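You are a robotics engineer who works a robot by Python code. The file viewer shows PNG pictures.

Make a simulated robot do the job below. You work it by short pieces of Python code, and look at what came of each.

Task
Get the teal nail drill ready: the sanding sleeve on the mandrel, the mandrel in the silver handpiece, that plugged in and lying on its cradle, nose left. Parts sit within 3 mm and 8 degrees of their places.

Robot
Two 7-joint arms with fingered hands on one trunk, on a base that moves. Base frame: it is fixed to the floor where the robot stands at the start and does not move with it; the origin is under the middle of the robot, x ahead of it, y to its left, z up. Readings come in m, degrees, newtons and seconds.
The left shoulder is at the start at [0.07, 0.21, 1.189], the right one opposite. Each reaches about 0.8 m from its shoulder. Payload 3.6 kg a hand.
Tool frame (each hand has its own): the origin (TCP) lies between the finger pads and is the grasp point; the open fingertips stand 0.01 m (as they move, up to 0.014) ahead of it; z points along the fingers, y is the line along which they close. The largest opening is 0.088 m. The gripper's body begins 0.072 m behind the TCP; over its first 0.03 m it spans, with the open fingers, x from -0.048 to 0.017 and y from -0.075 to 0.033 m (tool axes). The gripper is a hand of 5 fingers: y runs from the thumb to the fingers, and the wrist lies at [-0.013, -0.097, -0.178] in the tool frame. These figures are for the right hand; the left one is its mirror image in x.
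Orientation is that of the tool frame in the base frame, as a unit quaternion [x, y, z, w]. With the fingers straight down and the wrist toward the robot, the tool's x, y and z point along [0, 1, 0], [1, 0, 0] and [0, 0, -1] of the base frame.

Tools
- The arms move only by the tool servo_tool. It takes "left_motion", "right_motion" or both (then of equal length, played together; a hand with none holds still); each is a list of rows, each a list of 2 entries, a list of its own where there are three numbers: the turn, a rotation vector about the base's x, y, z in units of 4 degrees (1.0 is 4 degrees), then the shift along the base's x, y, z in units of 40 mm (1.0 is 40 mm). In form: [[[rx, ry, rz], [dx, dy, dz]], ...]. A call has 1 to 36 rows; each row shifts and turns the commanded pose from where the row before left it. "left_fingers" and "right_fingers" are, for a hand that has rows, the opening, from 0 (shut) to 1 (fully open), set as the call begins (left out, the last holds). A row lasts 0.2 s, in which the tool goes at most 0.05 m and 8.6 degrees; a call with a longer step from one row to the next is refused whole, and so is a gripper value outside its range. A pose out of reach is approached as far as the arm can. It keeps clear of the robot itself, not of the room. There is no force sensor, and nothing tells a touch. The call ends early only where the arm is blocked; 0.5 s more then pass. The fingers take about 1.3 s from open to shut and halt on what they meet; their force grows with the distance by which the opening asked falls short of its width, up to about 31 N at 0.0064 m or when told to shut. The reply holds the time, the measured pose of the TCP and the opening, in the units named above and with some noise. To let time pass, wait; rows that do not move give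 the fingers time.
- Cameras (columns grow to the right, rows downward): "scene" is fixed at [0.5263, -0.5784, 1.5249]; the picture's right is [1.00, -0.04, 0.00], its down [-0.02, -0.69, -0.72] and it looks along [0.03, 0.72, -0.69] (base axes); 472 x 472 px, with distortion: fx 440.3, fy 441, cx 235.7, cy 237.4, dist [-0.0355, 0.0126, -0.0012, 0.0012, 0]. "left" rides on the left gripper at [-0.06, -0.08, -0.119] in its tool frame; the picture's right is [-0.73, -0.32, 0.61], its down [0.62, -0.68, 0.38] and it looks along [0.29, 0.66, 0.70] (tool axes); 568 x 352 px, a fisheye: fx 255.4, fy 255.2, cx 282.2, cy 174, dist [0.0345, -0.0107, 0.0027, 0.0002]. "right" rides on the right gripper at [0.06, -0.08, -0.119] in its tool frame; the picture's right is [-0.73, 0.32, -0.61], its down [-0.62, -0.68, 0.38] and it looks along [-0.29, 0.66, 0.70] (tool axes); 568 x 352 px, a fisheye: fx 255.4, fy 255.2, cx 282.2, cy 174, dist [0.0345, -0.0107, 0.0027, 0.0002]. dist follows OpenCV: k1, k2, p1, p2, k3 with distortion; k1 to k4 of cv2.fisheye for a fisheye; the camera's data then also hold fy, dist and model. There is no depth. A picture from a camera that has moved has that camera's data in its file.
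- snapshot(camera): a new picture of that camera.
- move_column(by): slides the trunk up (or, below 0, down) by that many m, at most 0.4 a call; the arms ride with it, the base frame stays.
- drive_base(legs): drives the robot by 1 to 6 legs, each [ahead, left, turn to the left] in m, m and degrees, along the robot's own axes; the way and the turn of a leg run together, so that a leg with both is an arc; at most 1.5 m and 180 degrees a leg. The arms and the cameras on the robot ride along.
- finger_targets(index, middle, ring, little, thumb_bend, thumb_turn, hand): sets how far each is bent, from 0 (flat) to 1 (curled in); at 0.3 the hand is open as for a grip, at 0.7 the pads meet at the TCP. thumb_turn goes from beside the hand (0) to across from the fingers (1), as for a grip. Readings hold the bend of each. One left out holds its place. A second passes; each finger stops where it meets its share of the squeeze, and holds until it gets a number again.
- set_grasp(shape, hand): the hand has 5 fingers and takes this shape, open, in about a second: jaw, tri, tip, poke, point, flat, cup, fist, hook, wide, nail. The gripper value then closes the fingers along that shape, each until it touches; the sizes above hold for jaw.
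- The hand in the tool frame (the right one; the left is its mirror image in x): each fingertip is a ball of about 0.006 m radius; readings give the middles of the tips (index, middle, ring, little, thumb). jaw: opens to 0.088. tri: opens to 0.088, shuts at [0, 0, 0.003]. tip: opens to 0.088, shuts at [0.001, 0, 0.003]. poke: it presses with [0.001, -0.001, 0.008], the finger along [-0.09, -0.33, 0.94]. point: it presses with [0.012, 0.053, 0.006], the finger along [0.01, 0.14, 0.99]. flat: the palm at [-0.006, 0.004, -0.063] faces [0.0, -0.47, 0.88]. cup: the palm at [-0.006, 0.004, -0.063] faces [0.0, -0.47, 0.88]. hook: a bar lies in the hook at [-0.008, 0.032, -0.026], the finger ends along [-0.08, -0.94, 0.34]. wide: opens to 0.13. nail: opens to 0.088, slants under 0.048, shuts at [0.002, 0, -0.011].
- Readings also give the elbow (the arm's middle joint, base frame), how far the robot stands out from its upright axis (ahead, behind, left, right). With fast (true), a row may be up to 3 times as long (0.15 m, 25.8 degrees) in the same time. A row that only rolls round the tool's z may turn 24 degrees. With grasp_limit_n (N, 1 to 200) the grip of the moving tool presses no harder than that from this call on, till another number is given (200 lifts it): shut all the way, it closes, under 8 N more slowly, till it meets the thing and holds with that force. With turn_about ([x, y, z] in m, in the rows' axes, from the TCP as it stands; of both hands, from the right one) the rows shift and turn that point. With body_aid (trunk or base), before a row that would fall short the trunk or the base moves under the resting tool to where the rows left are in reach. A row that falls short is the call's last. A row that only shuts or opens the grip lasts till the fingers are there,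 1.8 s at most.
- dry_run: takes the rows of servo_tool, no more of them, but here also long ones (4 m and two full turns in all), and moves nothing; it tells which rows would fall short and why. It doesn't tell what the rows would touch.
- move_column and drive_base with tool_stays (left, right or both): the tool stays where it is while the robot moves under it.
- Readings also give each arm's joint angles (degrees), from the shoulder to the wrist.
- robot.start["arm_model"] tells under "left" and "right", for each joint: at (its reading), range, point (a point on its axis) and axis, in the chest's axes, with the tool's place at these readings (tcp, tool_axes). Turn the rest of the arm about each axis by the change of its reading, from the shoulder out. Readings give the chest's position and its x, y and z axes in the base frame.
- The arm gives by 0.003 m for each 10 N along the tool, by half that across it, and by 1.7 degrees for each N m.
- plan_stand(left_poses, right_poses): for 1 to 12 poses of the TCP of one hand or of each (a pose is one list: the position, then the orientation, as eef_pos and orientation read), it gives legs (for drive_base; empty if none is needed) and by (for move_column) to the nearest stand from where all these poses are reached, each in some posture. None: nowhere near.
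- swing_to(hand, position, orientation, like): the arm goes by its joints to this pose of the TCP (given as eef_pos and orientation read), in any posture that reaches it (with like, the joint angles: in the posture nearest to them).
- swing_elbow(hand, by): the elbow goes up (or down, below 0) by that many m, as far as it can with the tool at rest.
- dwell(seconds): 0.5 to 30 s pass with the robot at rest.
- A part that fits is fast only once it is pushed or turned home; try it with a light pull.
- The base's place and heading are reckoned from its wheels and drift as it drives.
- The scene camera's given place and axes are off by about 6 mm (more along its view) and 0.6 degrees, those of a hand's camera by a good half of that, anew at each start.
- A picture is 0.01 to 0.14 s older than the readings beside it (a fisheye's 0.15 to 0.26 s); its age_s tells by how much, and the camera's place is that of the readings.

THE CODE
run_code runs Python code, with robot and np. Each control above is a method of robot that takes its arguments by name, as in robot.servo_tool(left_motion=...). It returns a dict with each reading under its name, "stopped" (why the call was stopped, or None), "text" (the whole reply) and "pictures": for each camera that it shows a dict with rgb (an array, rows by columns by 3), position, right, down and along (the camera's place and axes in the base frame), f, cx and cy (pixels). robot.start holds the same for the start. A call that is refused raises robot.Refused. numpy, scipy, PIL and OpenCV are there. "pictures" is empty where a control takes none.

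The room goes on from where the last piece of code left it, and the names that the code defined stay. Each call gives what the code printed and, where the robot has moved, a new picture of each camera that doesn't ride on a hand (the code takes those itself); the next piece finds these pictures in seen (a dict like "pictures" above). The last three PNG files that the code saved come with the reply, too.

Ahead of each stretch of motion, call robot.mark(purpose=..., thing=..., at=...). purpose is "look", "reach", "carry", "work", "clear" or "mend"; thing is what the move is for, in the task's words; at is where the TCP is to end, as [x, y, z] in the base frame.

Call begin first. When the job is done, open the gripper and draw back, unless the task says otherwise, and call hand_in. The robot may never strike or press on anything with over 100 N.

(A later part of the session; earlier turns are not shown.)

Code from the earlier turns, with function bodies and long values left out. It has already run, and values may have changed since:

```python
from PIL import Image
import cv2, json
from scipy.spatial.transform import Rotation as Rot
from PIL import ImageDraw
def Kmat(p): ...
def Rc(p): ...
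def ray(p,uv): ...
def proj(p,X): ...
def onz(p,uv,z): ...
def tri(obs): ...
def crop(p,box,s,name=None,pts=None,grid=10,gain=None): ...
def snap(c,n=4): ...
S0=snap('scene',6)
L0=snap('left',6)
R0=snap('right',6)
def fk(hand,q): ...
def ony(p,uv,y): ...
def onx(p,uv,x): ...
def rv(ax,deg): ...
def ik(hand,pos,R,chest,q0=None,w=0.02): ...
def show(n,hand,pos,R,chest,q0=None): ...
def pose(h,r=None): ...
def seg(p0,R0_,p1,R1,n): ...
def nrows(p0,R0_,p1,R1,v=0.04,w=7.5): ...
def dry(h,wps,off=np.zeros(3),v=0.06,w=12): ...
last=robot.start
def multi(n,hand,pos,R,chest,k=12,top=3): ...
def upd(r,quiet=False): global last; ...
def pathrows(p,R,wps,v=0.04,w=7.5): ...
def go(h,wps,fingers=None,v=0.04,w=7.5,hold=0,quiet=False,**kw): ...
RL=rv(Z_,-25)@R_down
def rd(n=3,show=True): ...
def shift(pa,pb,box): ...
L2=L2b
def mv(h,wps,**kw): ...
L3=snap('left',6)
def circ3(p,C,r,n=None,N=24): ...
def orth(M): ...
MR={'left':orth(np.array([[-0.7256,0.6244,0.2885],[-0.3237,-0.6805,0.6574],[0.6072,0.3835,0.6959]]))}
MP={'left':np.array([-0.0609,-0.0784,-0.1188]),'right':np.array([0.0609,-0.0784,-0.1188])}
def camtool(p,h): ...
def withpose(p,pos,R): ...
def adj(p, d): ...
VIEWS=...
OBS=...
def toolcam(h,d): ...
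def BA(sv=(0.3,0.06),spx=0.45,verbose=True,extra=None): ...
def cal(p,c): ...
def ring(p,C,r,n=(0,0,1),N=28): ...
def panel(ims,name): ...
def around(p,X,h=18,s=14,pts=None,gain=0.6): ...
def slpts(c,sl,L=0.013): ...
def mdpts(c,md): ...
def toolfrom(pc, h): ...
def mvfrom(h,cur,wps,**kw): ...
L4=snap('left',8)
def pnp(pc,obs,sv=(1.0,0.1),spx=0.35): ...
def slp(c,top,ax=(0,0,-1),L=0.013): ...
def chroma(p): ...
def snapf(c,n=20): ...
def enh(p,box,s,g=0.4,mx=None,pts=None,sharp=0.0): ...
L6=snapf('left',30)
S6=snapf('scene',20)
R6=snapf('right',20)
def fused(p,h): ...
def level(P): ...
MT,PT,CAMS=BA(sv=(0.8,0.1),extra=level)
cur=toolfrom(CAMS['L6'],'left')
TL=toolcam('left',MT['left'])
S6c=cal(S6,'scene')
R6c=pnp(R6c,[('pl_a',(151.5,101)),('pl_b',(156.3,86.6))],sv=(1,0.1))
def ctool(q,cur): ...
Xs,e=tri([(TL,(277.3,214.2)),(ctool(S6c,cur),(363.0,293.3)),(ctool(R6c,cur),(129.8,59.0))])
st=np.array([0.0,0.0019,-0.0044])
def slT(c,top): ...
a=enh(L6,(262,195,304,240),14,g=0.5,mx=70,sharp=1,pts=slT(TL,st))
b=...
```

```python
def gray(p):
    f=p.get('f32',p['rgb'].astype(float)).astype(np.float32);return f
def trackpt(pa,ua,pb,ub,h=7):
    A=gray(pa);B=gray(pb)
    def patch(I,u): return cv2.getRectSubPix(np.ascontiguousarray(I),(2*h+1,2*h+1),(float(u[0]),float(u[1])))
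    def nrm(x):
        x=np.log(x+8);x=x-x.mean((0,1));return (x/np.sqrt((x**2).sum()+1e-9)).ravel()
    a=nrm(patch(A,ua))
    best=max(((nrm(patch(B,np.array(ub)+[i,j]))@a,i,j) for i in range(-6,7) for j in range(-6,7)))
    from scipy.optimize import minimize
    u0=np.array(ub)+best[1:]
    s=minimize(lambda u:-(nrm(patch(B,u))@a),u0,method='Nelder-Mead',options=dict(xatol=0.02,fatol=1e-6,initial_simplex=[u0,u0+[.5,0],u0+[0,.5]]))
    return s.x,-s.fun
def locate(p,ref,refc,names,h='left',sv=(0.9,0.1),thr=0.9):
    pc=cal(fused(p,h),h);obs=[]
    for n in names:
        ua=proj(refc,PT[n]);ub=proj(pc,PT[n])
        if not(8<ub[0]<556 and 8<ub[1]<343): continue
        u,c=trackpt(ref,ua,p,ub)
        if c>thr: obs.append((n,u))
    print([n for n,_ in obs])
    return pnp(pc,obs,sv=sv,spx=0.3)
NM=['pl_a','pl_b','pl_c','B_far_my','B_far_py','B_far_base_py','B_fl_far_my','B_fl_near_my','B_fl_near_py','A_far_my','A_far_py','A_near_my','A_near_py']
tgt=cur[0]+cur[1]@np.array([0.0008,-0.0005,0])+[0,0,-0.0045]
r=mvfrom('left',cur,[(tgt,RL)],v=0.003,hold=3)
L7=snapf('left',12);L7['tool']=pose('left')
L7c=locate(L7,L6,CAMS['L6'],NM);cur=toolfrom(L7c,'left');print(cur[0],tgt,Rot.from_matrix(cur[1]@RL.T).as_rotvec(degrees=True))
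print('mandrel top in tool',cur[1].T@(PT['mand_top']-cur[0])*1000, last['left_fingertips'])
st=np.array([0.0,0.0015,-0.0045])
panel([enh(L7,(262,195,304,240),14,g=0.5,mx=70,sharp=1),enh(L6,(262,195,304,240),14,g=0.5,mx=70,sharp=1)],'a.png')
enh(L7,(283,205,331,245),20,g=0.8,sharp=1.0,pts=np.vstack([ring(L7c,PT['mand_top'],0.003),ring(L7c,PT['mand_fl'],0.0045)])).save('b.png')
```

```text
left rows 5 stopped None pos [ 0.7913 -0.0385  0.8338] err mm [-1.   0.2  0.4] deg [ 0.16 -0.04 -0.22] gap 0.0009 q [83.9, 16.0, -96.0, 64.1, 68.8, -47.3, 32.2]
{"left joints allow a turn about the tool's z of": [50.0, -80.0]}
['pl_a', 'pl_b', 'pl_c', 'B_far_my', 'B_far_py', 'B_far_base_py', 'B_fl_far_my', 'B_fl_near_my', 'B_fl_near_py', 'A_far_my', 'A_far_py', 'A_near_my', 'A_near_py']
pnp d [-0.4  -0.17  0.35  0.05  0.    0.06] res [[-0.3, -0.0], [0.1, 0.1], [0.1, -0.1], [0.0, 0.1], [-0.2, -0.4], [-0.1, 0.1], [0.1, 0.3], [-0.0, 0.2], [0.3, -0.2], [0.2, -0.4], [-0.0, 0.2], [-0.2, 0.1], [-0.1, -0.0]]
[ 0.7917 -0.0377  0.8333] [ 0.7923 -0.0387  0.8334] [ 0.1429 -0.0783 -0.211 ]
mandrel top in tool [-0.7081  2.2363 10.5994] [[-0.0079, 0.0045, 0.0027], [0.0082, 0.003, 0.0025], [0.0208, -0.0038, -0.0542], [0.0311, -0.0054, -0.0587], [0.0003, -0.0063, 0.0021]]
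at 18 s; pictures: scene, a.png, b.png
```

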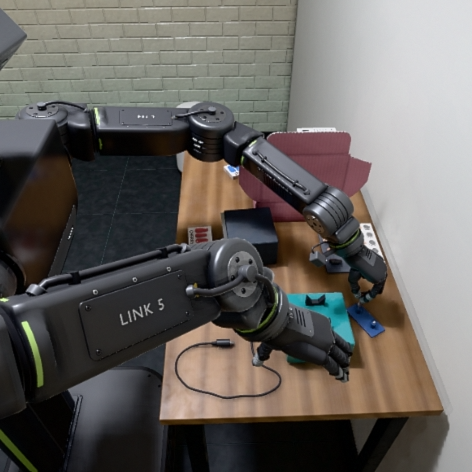

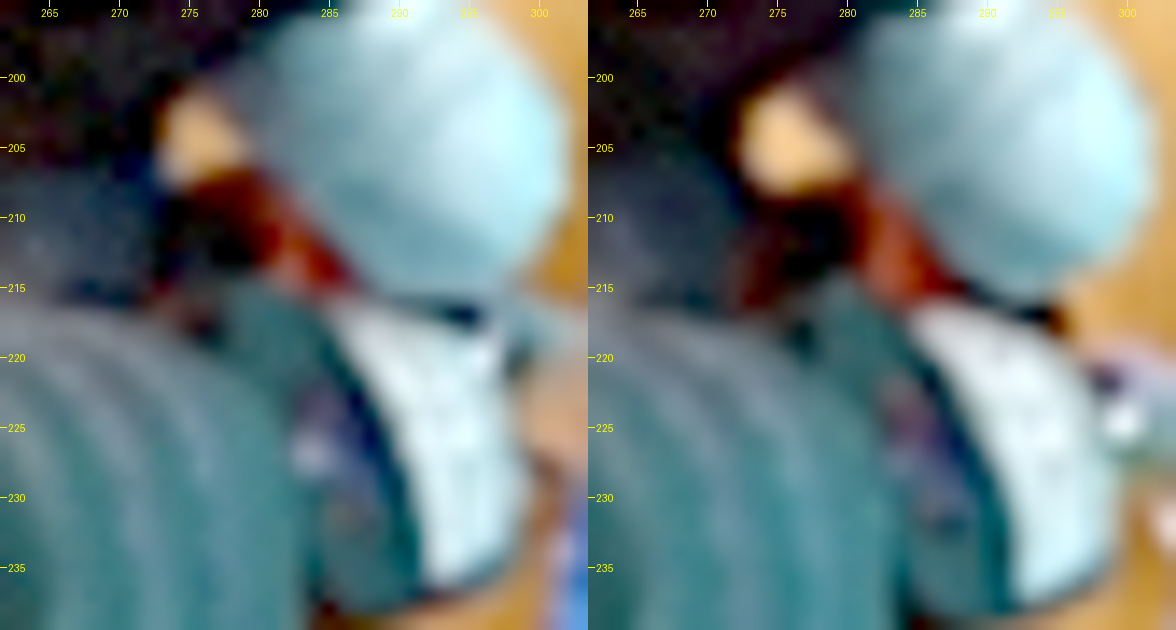

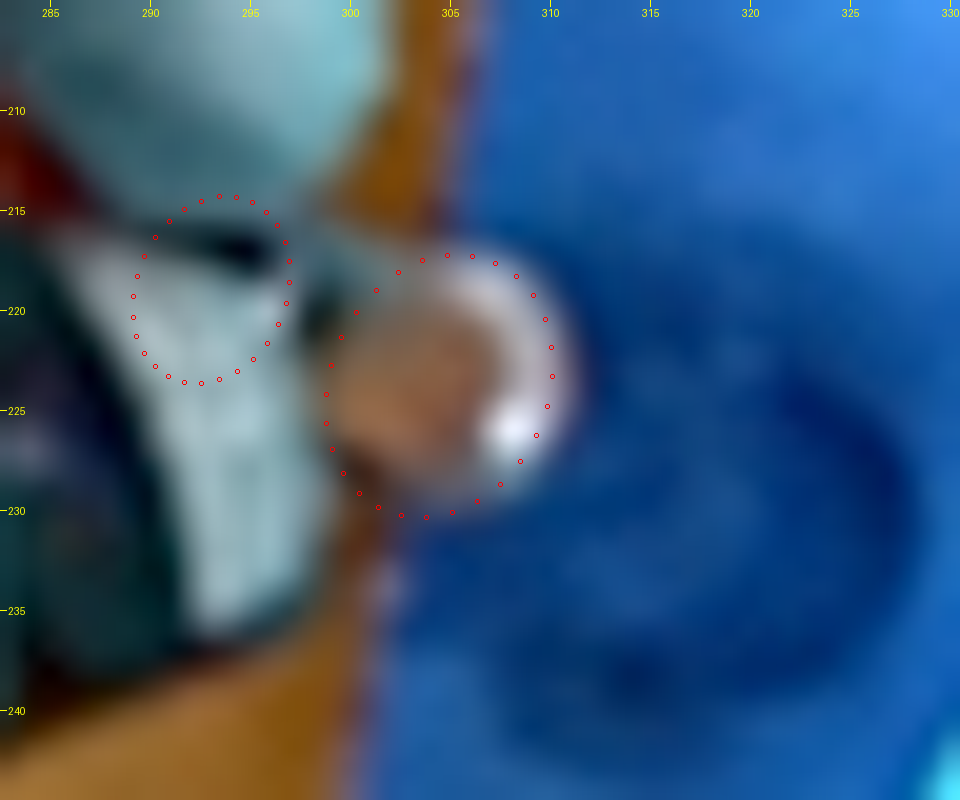

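```python
tgt=cur[0]+cur[1]@np.array([-0.0005,0.0005,0])
robot.mark(purpose='work',thing='sanding sleeve onto the mandrel',at=[0.792,-0.038,0.816])
r=mvfrom('left',cur,[(tgt+[0,0,-0.001],cur[1]),(tgt+[0,0,-0.0065],cur[1])],v=0.002,hold=3)
def look(tag=None):
    p=snapf('left',12);p['tool']=pose('left')
    pc=locate(p,L6,CAMS['L6'],NM);cur=toolfrom(pc,'left');print('tool',cur[0],Rot.from_matrix(cur[1]@RL.T).as_rotvec(degrees=True))
    print('mandrel top in tool',cur[1].T@(PT['mand_top']-cur[0])*1000, last['left_fingertips'])
    return p,pc,cur
L8,L8c,cur=look()
panel([enh(L8,(262,195,304,240),14,g=0.5,mx=70,sharp=1),enh(L7,(262,195,304,240),14,g=0.5,mx=70,sharp=1)],'a.png')
enh(L8,(280,202,328,242),20,g=0.7,sharp=1.0,pts=np.vstack([ring(L8c,PT['mand_top'],0.003),ring(L8c,PT['mand_fl'],0.0045)])).save('b.png')
S8=snapf('scene',10);R8=snapf('right',10)
panel([enh(S8,(350,286,378,314),20,g=0.6,sharp=0.5),enh(R8,(113,52,141,80),20,g=0.6,sharp=1)],'c.png')
```

```text
left rows 7 stopped None pos [ 0.7942 -0.0391  0.8286] err mm [ 2.3 -0.7  1.8] deg [ 0.02  0.04 -0.01] gap 0.0 q [83.3, 15.5, -96.0, 63.1, 68.6, -46.8, 31.9]
{"left joints allow a turn about the tool's z of": [50.0, -70.0]}
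['pl_a', 'pl_b', 'pl_c', 'B_far_my', 'B_far_py', 'B_far_base_py', 'B_fl_far_my', 'B_fl_near_my', 'B_fl_near_py', 'A_far_my', 'A_far_py', 'A_near_my', 'A_near_py']
pnp d [ 0.47 -0.31  0.07 -0.    0.03  0.08] res [[-0.2, -0.2], [0.0, 0.2], [-0.1, 0.0], [-0.1, 0.3], [-0.1, -0.3], [0.2, 0.3], [-0.0, 0.2], [-0.0, 0.4], [0.5, -0.6], [0.0, -0.4], [0.0, 0.0], [-0.2, 0.3], [-0.0, -0.1]]
tool [ 0.7924 -0.0386  0.8283] [ 0.1554 -0.0194 -0.2225]
mandrel top in tool [-0.2796  1.195   5.5178] [[-0.0071, 0.001, 0.0026], [0.0085, 0.0014, 0.002], [0.0218, -0.0042, -0.0552], [0.0312, -0.0053, -0.0609], [0.0001, -0.0021, 0.0004]]
at 20 s; pictures: scene, a.png, b.png, c.png
```

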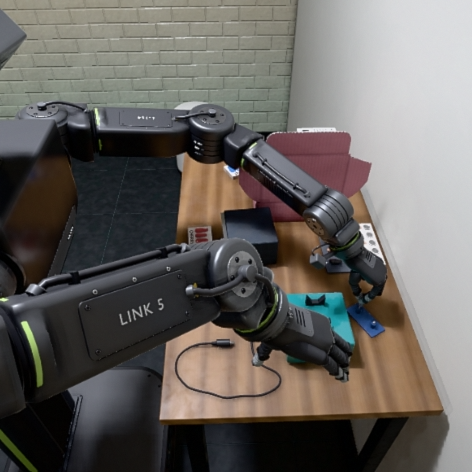

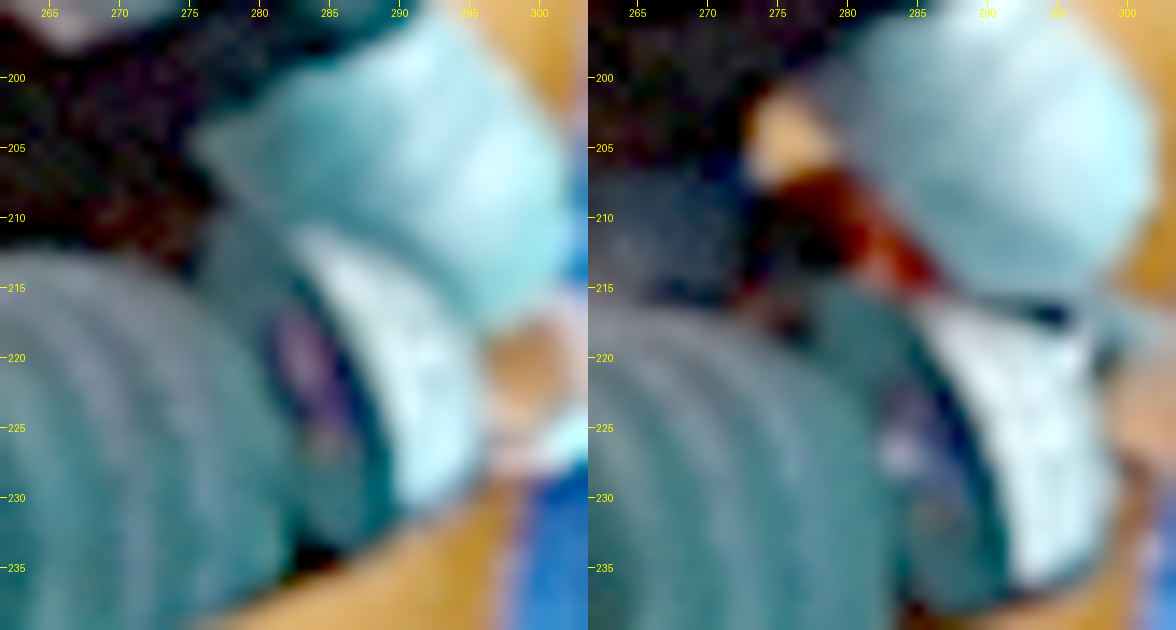

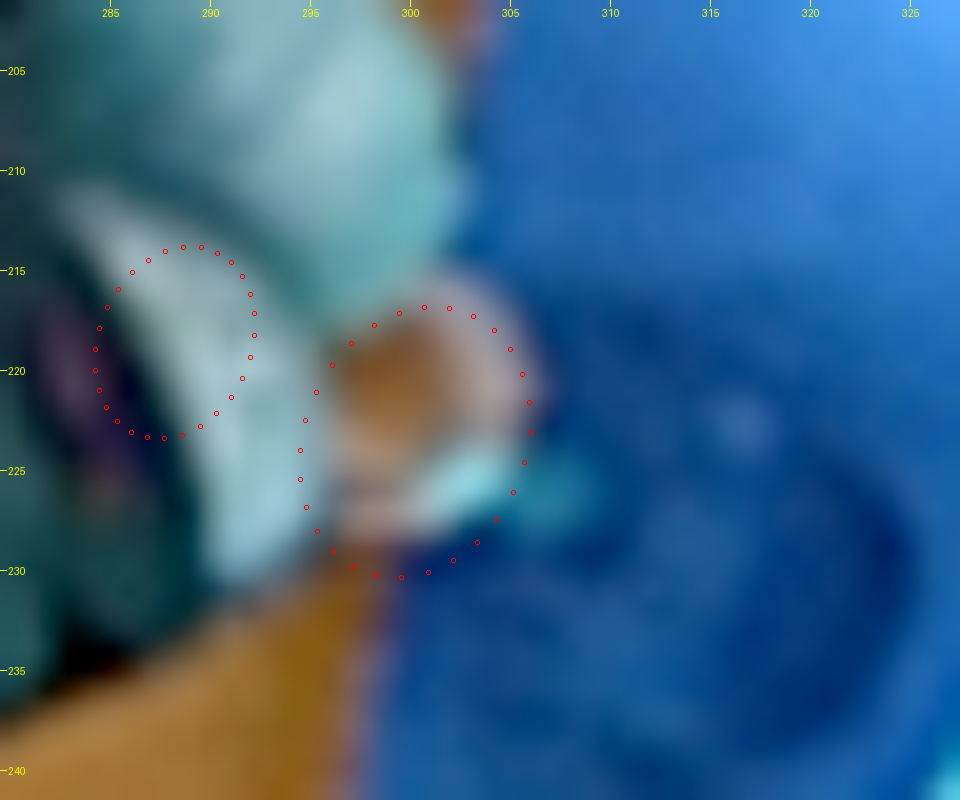

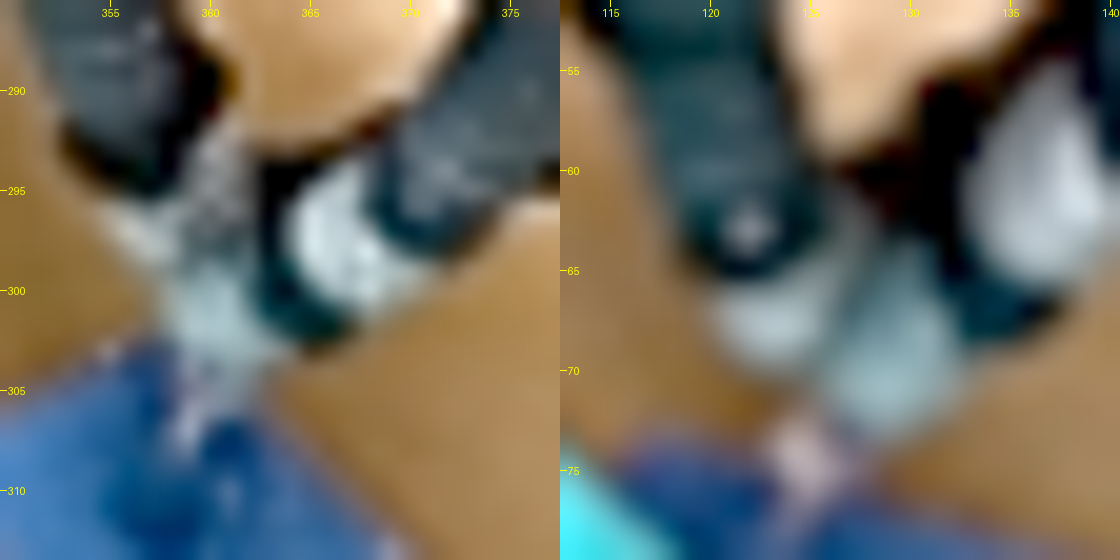

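```python
L8=dict(snapf('left',60),tool=pose('left'));S8=snapf('scene',30);R8=snapf('right',40)
panel([enh(L8,(245,185,295,230),12,g=0.6,mx=30,sharp=0.5),enh(L7,(245,185,295,230),12,g=0.6,mx=30,sharp=0.5)],'a.png')
panel([enh(S8,(352,282,376,306),24,g=0.6,mx=60,sharp=0.3),enh(R8,(117,50,141,74),24,g=0.6,mx=60,sharp=0.5)],'b.png')
enh(L8,(170,110,350,290),6,g=0.5,mx=160).save('c.png')
print(last['left_bend'])
np.set_printoptions(linewidth=200)
print(L8['f32'][204:216,264:279,0].round().astype(int));print(L8['f32'][204:216,264:279,1].round().astype(int))
```

```text
[0.71, 0.72, 1.0, 1.0, 0.72, 1.0]
[[ 0  0  0  0  0  1  0  0  1  1  1  2  4  6  6]
 [ 0  0  0  0  0  0  0  0  0  0  1  2  5  7  7]
 [ 0  0  0  0  0  0  0  0  1  0  0  1  3  6  7]
 [ 1  1  0  0  0  0  0  0  0  0  0  0  1  4  6]
 [ 1  1  0  0  1  1  1  1  1  1  1  0  0  2  5]
 [ 1  1  1  1  1  1  2  1  1  2  1  1  1  2  3]
 [ 1  1  1  1  2  2  3  2  2  2  2  2  2  3  4]
 [ 1  1  1  1  1  2  3  3  2  3  3  3  3  4  5]
 [ 3  3  2  2  2  3  3  4  3  3  3  3  3  4  5]
 [ 9  9  8  8  6  6  6  6  5  3  3  2  3  4  5]
 [14 14 14 14 13 11 10  9  7  5  3  2  3  4  4]
 [14 14 15 16 15 14 13 12 11  9  6  4  4  4  4]]
[[ 0  0  0  0  0  0  0  0  0  0  1  3  7 10 11]
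 [ 0  0  0  0  0  0  0  0  0  0  1  3  8 12 13]
 [ 0  0  0  0  0  0  0  0  0  0  0  2  6 10 12]
 [ 0  0  0  0  0  0  0  0  0  0  0  1  3  6 11]
 [ 0  0  0  0  0  0  0  0  0  0  0  0  1  4  9]
 [ 0  0  0  0  0  0  1  0  0  0  0  0  1  3  6]
 [ 0  0  0  0  1  1  1  0  0  0  1  1  3  5  7]
 [ 1  1  0  1  0  1  1  1  0  1  1  2  4  7  9]
 [ 4  4  3  2  2  2  2  2  1  2  2  2  4  7  9]
 [12 11 10  9  8  7  6  5  4  2  2  2  5  8  9]
 [17 17 17 17 16 14 12 10  8  6  4  3  5  8 10]
 [18 18 19 19 19 17 15 14 13 11  8  6  7  9 10]]
at 20 s; pictures: a.png, b.png, c.png
```

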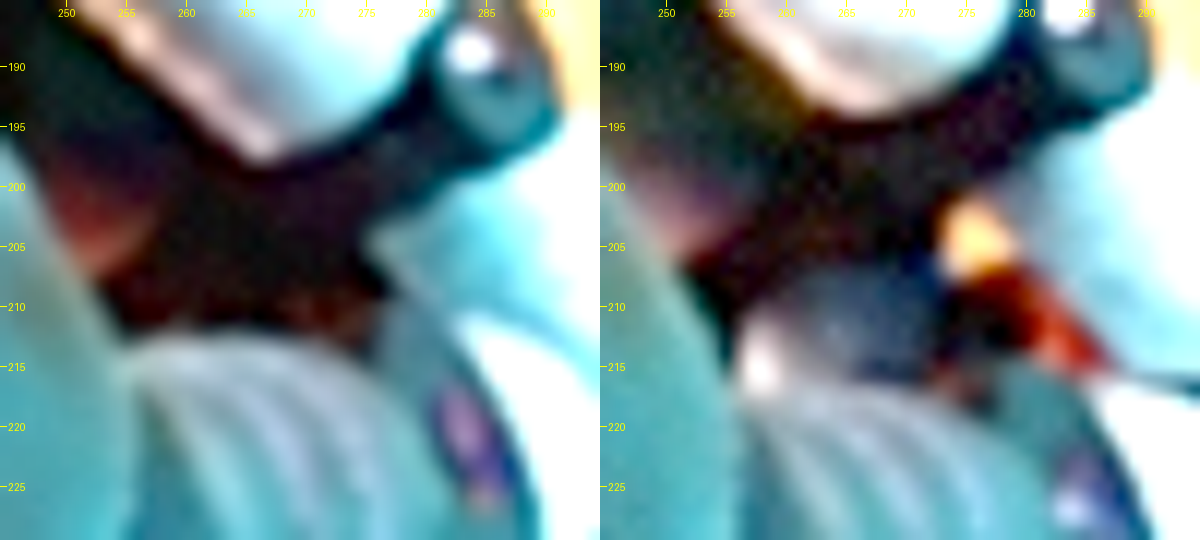

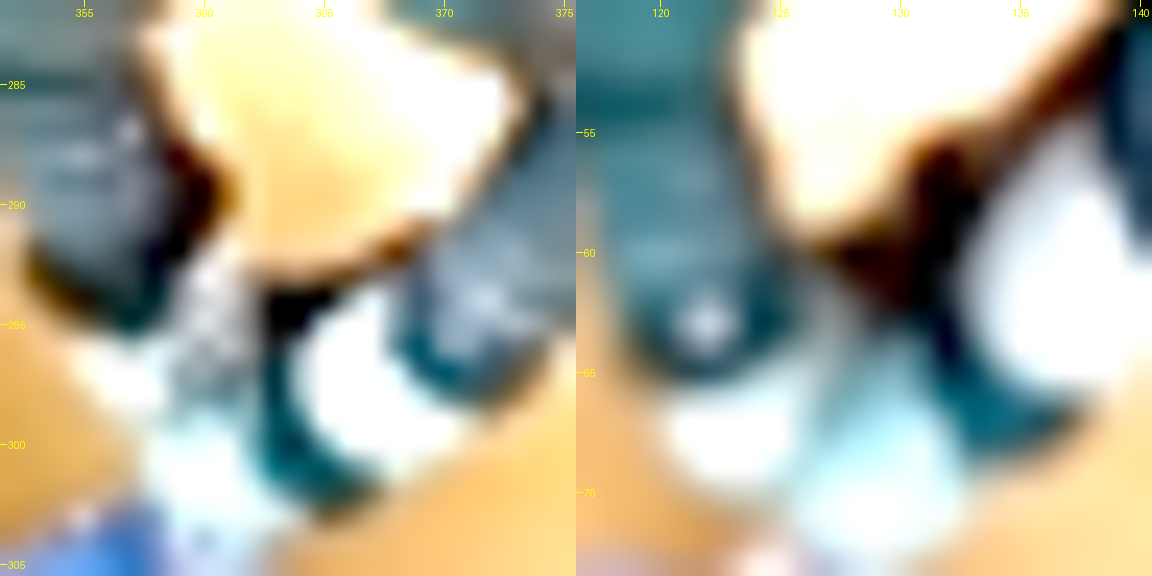

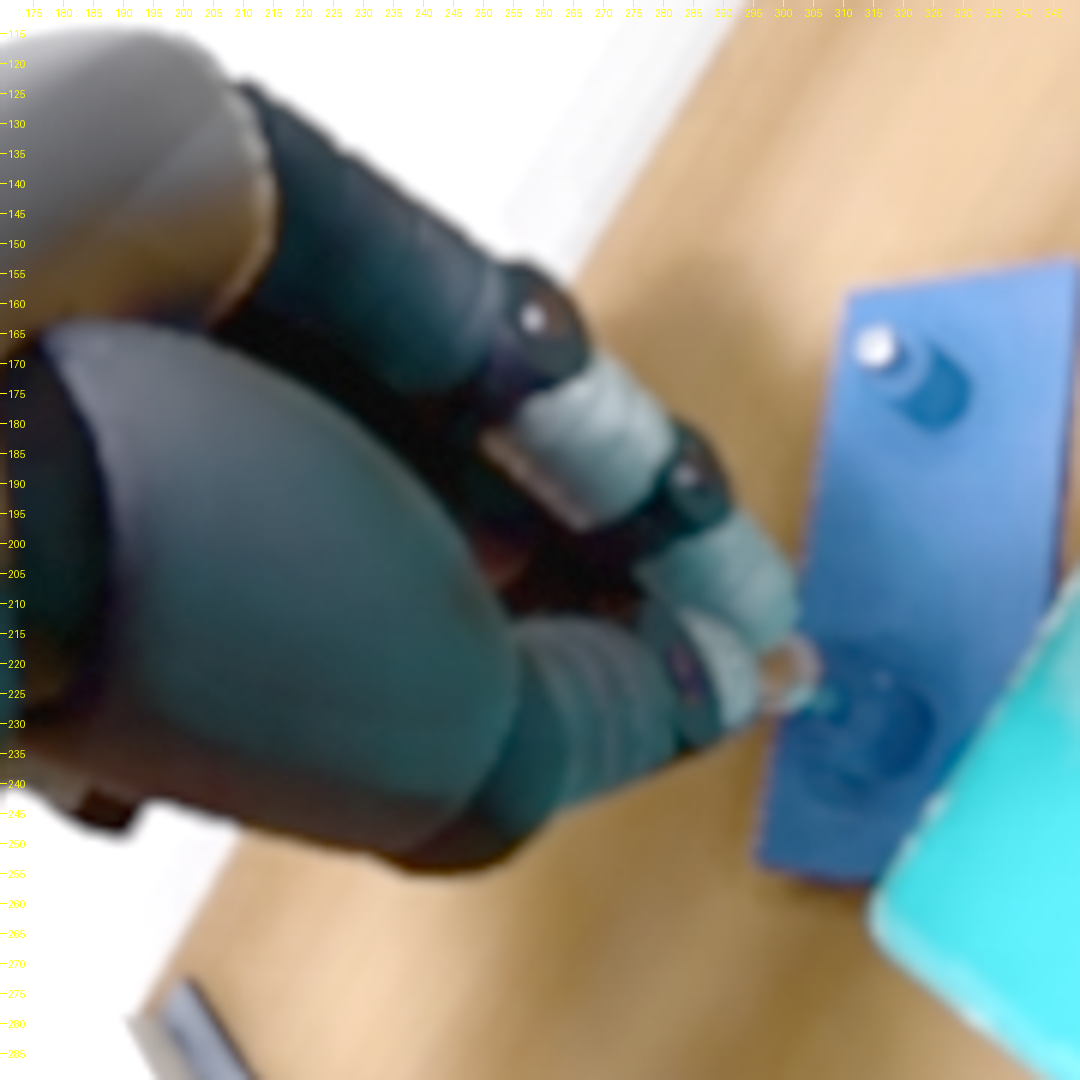

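```python
def diffim(a,b,box,s,k=4):
    d=np.abs(gray(a)-gray(b)).max(2)*k;q=dict(a);q['rgb']=np.repeat(np.clip(d,0,255)[...,None],3,2).astype(np.uint8);return crop(q,box,s,grid=20)
panel([crop(S8,(330,230,472,440),4,grid=20,gain=0.8),diffim(S8,S6,(330,230,472,440),4)],'a.png')
panel([crop(R8,(90,20,240,180),4,grid=20,gain=0.8),diffim(R8,R6,(90,20,240,180),4)],'b.png')
crop(L8,(0,0,568,352),2,'c.png',grid=50,gain=0.7)
```

```text
at 20 s; pictures: a.png, b.png, c.png
```

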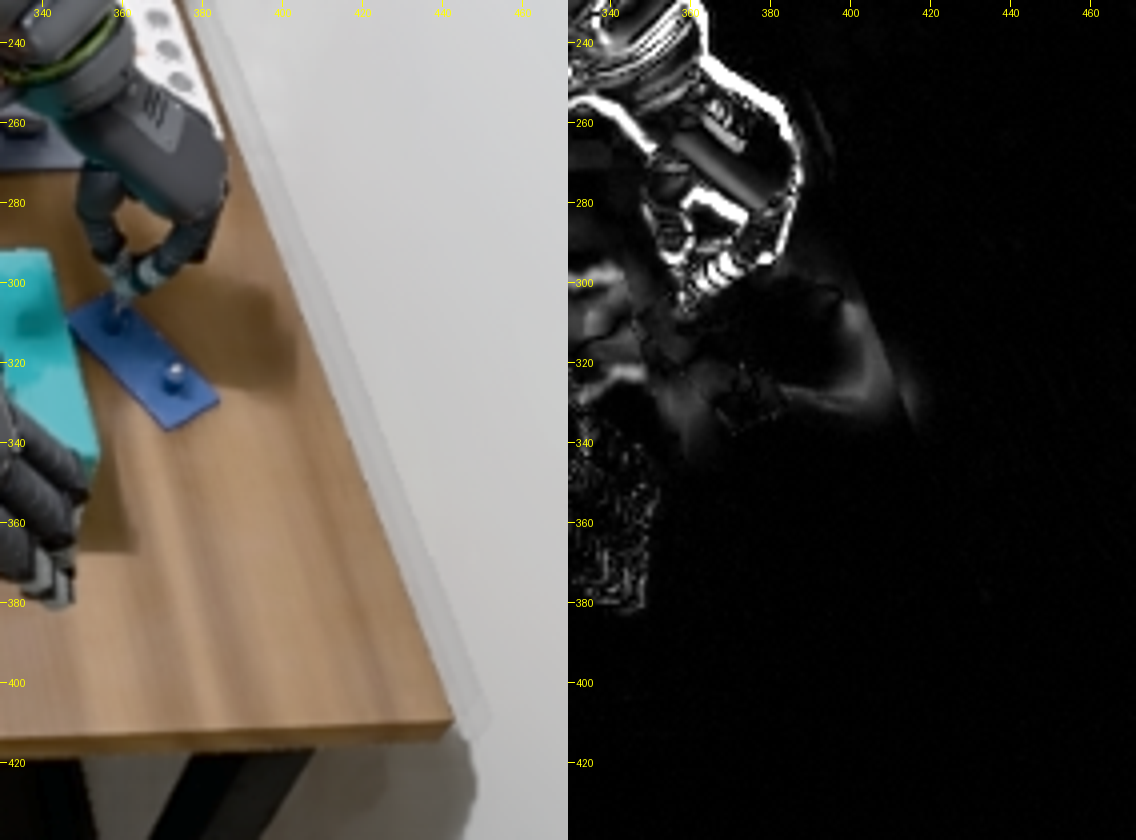

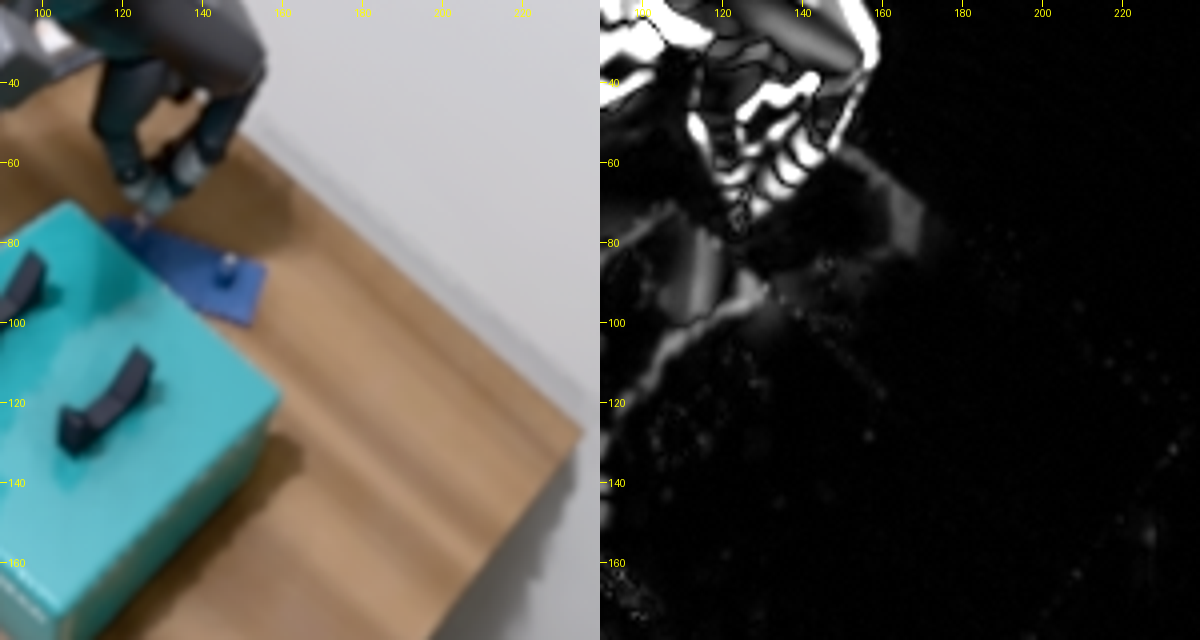

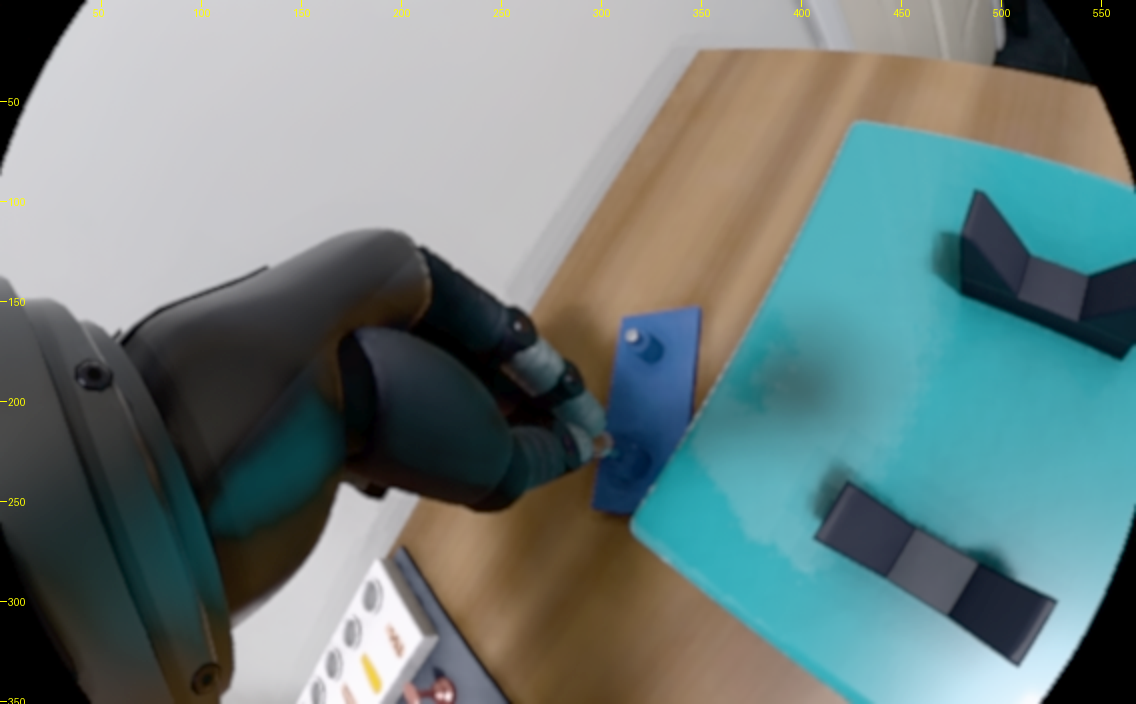

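```python
S8c=cal(S8,'scene');R8c=pnp(cal(R8,'right'),[('pl_a',(151.5,101)),('pl_b',(156.3,86.6))],sv=(1,0.1))
tp=np.array([[-0.0071,0.001,0.0026],[0.0085,0.0014,0.002],[0.0001,-0.0021,0.0004]])
def ov(c):
    ct=ctool(c,cur);return np.vstack([circ3(ct,t,0.006,N=12) for t in tp]+[proj(ct,[[0,0.002,z] for z in (-0.004,-0.008,-0.012,-0.016)])])
panel([enh(S8,(350,284,376,310),22,g=0.5,mx=120,sharp=0.3,pts=ov(S8c)),enh(R8,(116,52,142,78),22,g=0.5,mx=120,sharp=0.5,pts=ov(R8c))],'a.png')
def rect(c,z=0.781,x=(0.74,0.91),y=(-0.12,0.12),res=0.0005,g=0.6):
    xs=np.arange(x[1],x[0],-res);ys=np.arange(y[1],y[0],-res)
    XX,YY=np.meshgrid(xs,ys,indexing='ij');uv=proj(c,np.c_[XX.ravel(),YY.ravel(),np.full(XX.size,z)]).astype(np.float32)
    im=cv2.remap(c['rgb'],uv[:,0].reshape(XX.shape),uv[:,1].reshape(XX.shape),cv2.INTER_CUBIC)
    im=Image.fromarray((255*(im/255.)**g).astype(np.uint8));d=ImageDraw.Draw(im)
    for v in np.arange(np.ceil(x[0]/0.02)*0.02,x[1],0.02): d.text((0,(x[1]-v)/res-5),f'-{v:.2f}',fill='yellow')
    for v in np.arange(np.ceil(y[0]/0.02)*0.02,y[1],0.02): d.text(((y[1]-v)/res-1,0),f'|{v:.2f}',fill='yellow')
    return im
L8c['rgb']=L8['rgb']
W=Image.new('RGB',(960,680))
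for i,c in enumerate([S8c,R8c,L8c,CAMS['S0']]): W.paste(rect(c),((i%2)*480,(i//2)*340))
W.save('b.png')
```

```text
pnp d [ 0.64 -0.9   0.01  0.07  0.05  0.05] res [[0.2, 0.0], [-0.0, -0.2]]
at 20 s; pictures: a.png, b.png
```

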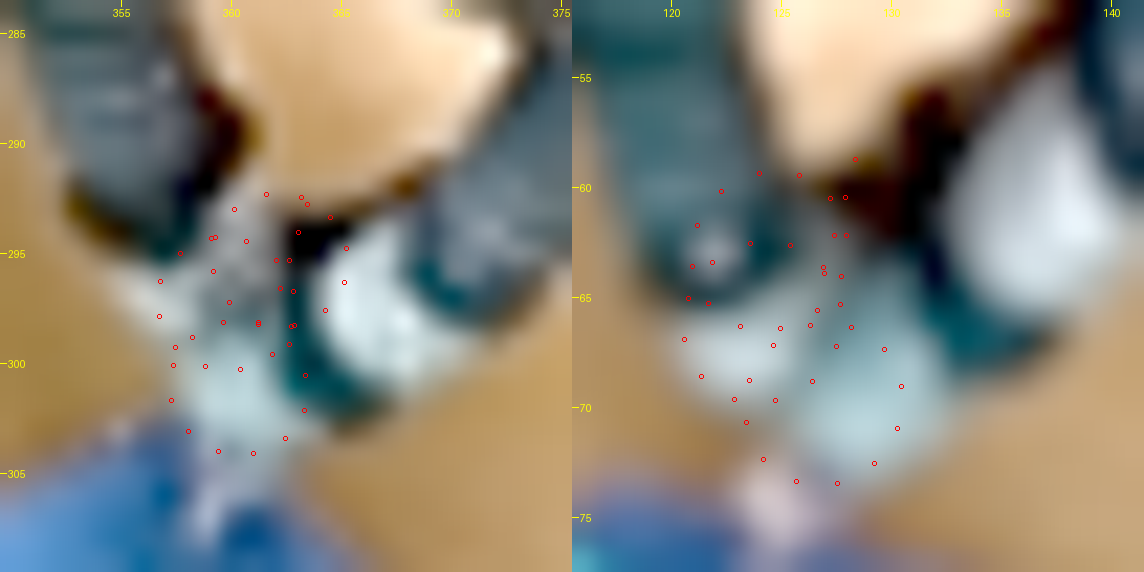

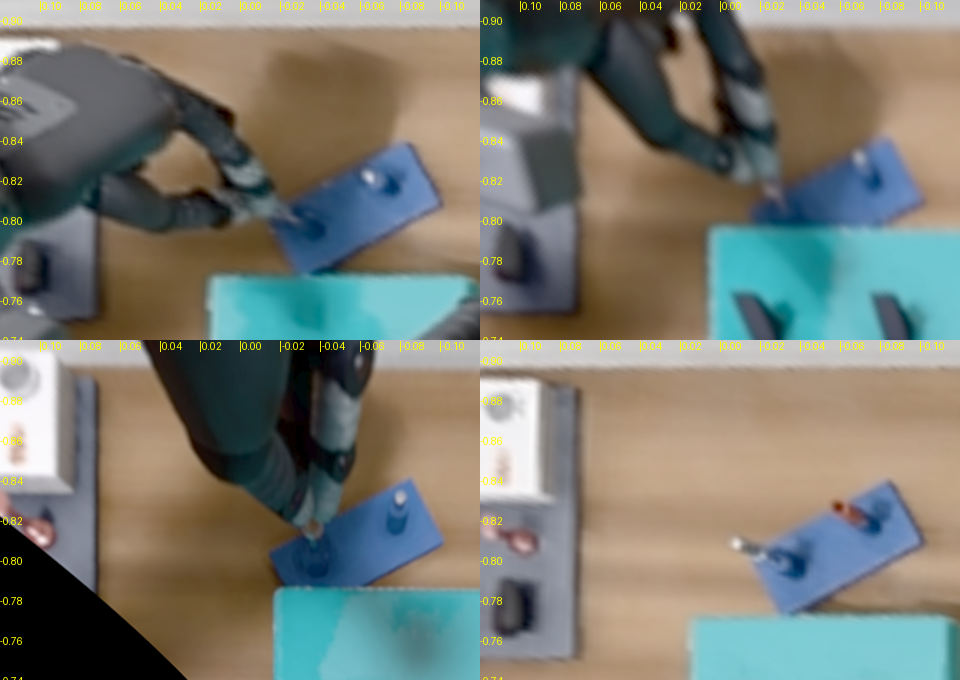

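```python
panel([crop(S8,(140,120,472,472),2,grid=20,gain=0.8),diffim(S8,S6,(140,120,472,472),2,k=6)],'a.png')
panel([crop(R8,(0,0,284,352),2,grid=20,gain=0.8),diffim(R8,R6,(0,0,284,352),2,k=6)],'b.png')
enh(L8,(235,180,305,240),15,g=0.45,mx=40).save('c.png')
```

```text
at 20 s; pictures: a.png, b.png, c.png
```

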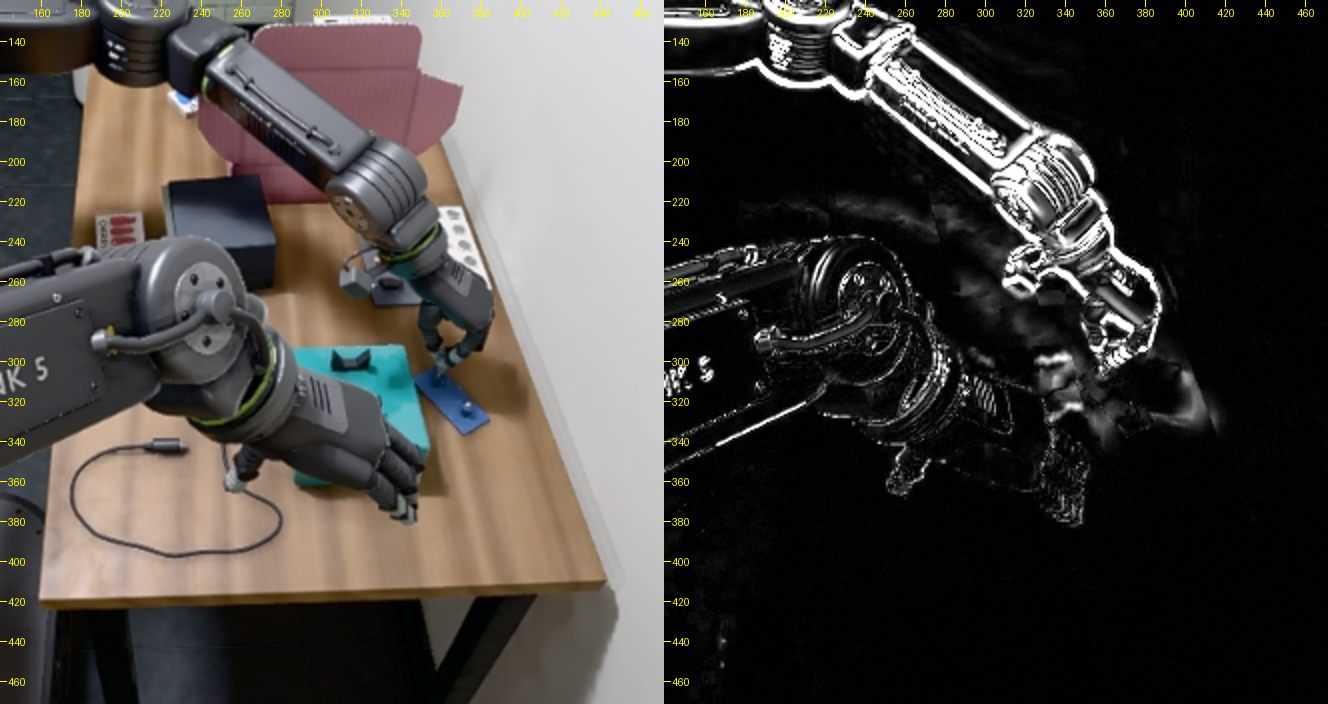

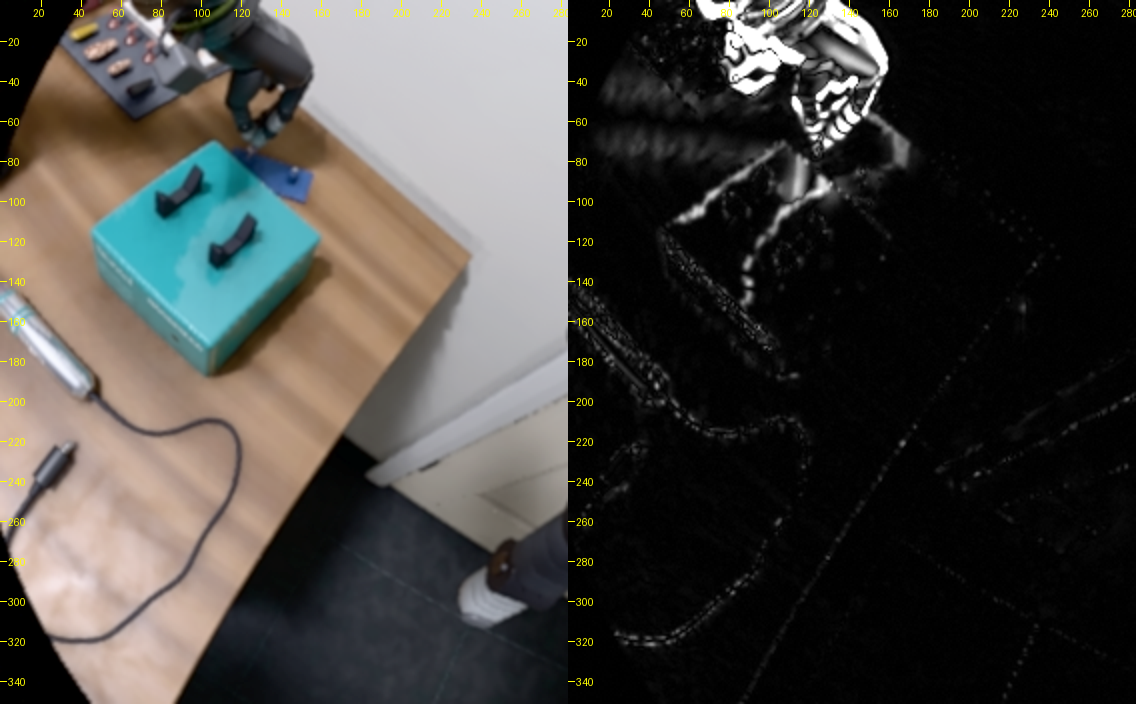

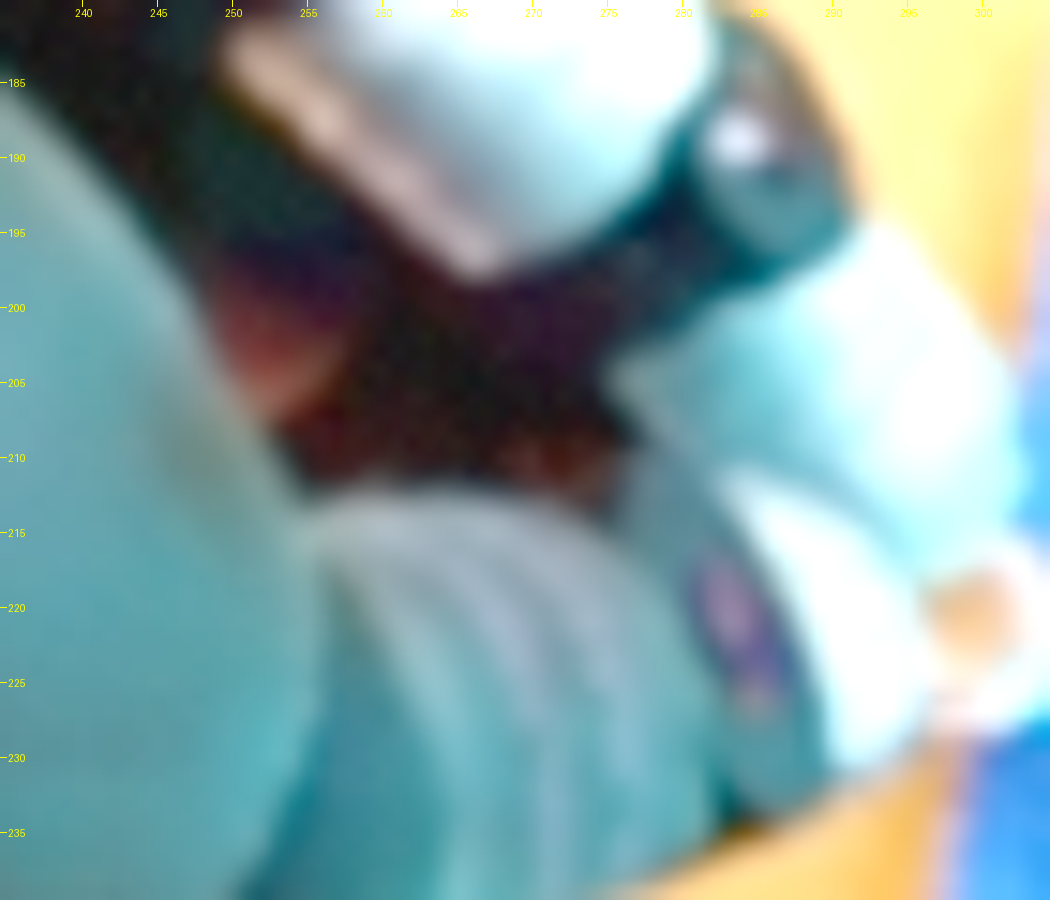

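```python
print('table corner',tri([(CAMS['L1'],(455.7,29)),(CAMS['L2'],(370.5,43)),(CAMS['L3'],(354.5,56.5)),(CAMS['R1'],(235.5,127.5)),(CAMS['S0'],(443,410))]))
print('box foot',tri([(CAMS['L1'],(485.5,217)),(CAMS['R0'],(121,139)),(CAMS['L0'],(458,154))]),tri([(CAMS['R1'],(103.5,188.5)),(CAMS['S0'],(286.7,362)),(CAMS['R0'],(166,177))]))
print('cord',tri([(CAMS['R0'],(116,200)),(CAMS['S0'],(234.5,343.7)),(CAMS['L0'],(527.5,165))]))
robot.mark(purpose='mend',thing='sanding sleeve',at=[0.715,0.035,0.792])
p0=cur[0]
r=mvfrom('left',cur,[(p0+[0,0,0.008],RL),(p0+[0,0.002,0.017],RL),([0.772,0.005,0.843],RL),([0.735,0.030,0.822],RL),([0.715,0.035,0.805],RL),([0.715,0.035,0.795],RL)],v=0.015,hold=2)
print(last['left_fingertips'])
L9=snapf('left',30);L9['tool']=pose('left');S9=snapf('scene',10)
crop(L9,(0,0,568,352),2,'a.png',grid=50,gain=0.7)
enh(L9,(235,180,315,245),13,g=0.5,mx=80).save('b.png')
panel([enh(S9,(295,255,345,305),11,g=0.6),enh(S9,(340,290,390,340),11,g=0.6)],'c.png')
```

```text
table corner (array([ 0.897 , -0.2508,  0.7786]), [[0.2, -0.0], [-0.2, 0.5], [0.6, 0.4], [0.7, 0.0], [-0.2, -0.5]])
box foot (array([ 0.6343, -0.0322,  0.7842]), [[-0.0, 0.7], [0.3, -0.0], [-0.0, -0.2]]) (array([ 0.6353, -0.1484,  0.7805]), [[0.0, 0.2], [0.1, -0.1], [-0.0, 0.0]])
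cord (array([ 0.5372, -0.1056,  0.7831]), [[1.3, 0.3], [-0.5, -0.6], [-0.4, 0.7]])
left rows 15 stopped None pos [0.7165 0.034  0.7932] err mm [ 1.5 -1.  -1.8] deg [-0.25 -0.03  0.35] gap 0.0 q [79.2, 35.6, -98.1, 91.0, 54.2, -46.3, 46.2]
{"left joints allow a turn about the tool's z of": [90.0, -110.0]}
[[-0.0066, 0.0012, 0.0029], [0.008, 0.0002, 0.0031], [0.0206, -0.0045, -0.0513], [0.0319, -0.0059, -0.0561], [0.0006, -0.0015, 0.001]]
at 24 s; pictures: scene, a.png, b.png, c.png
```

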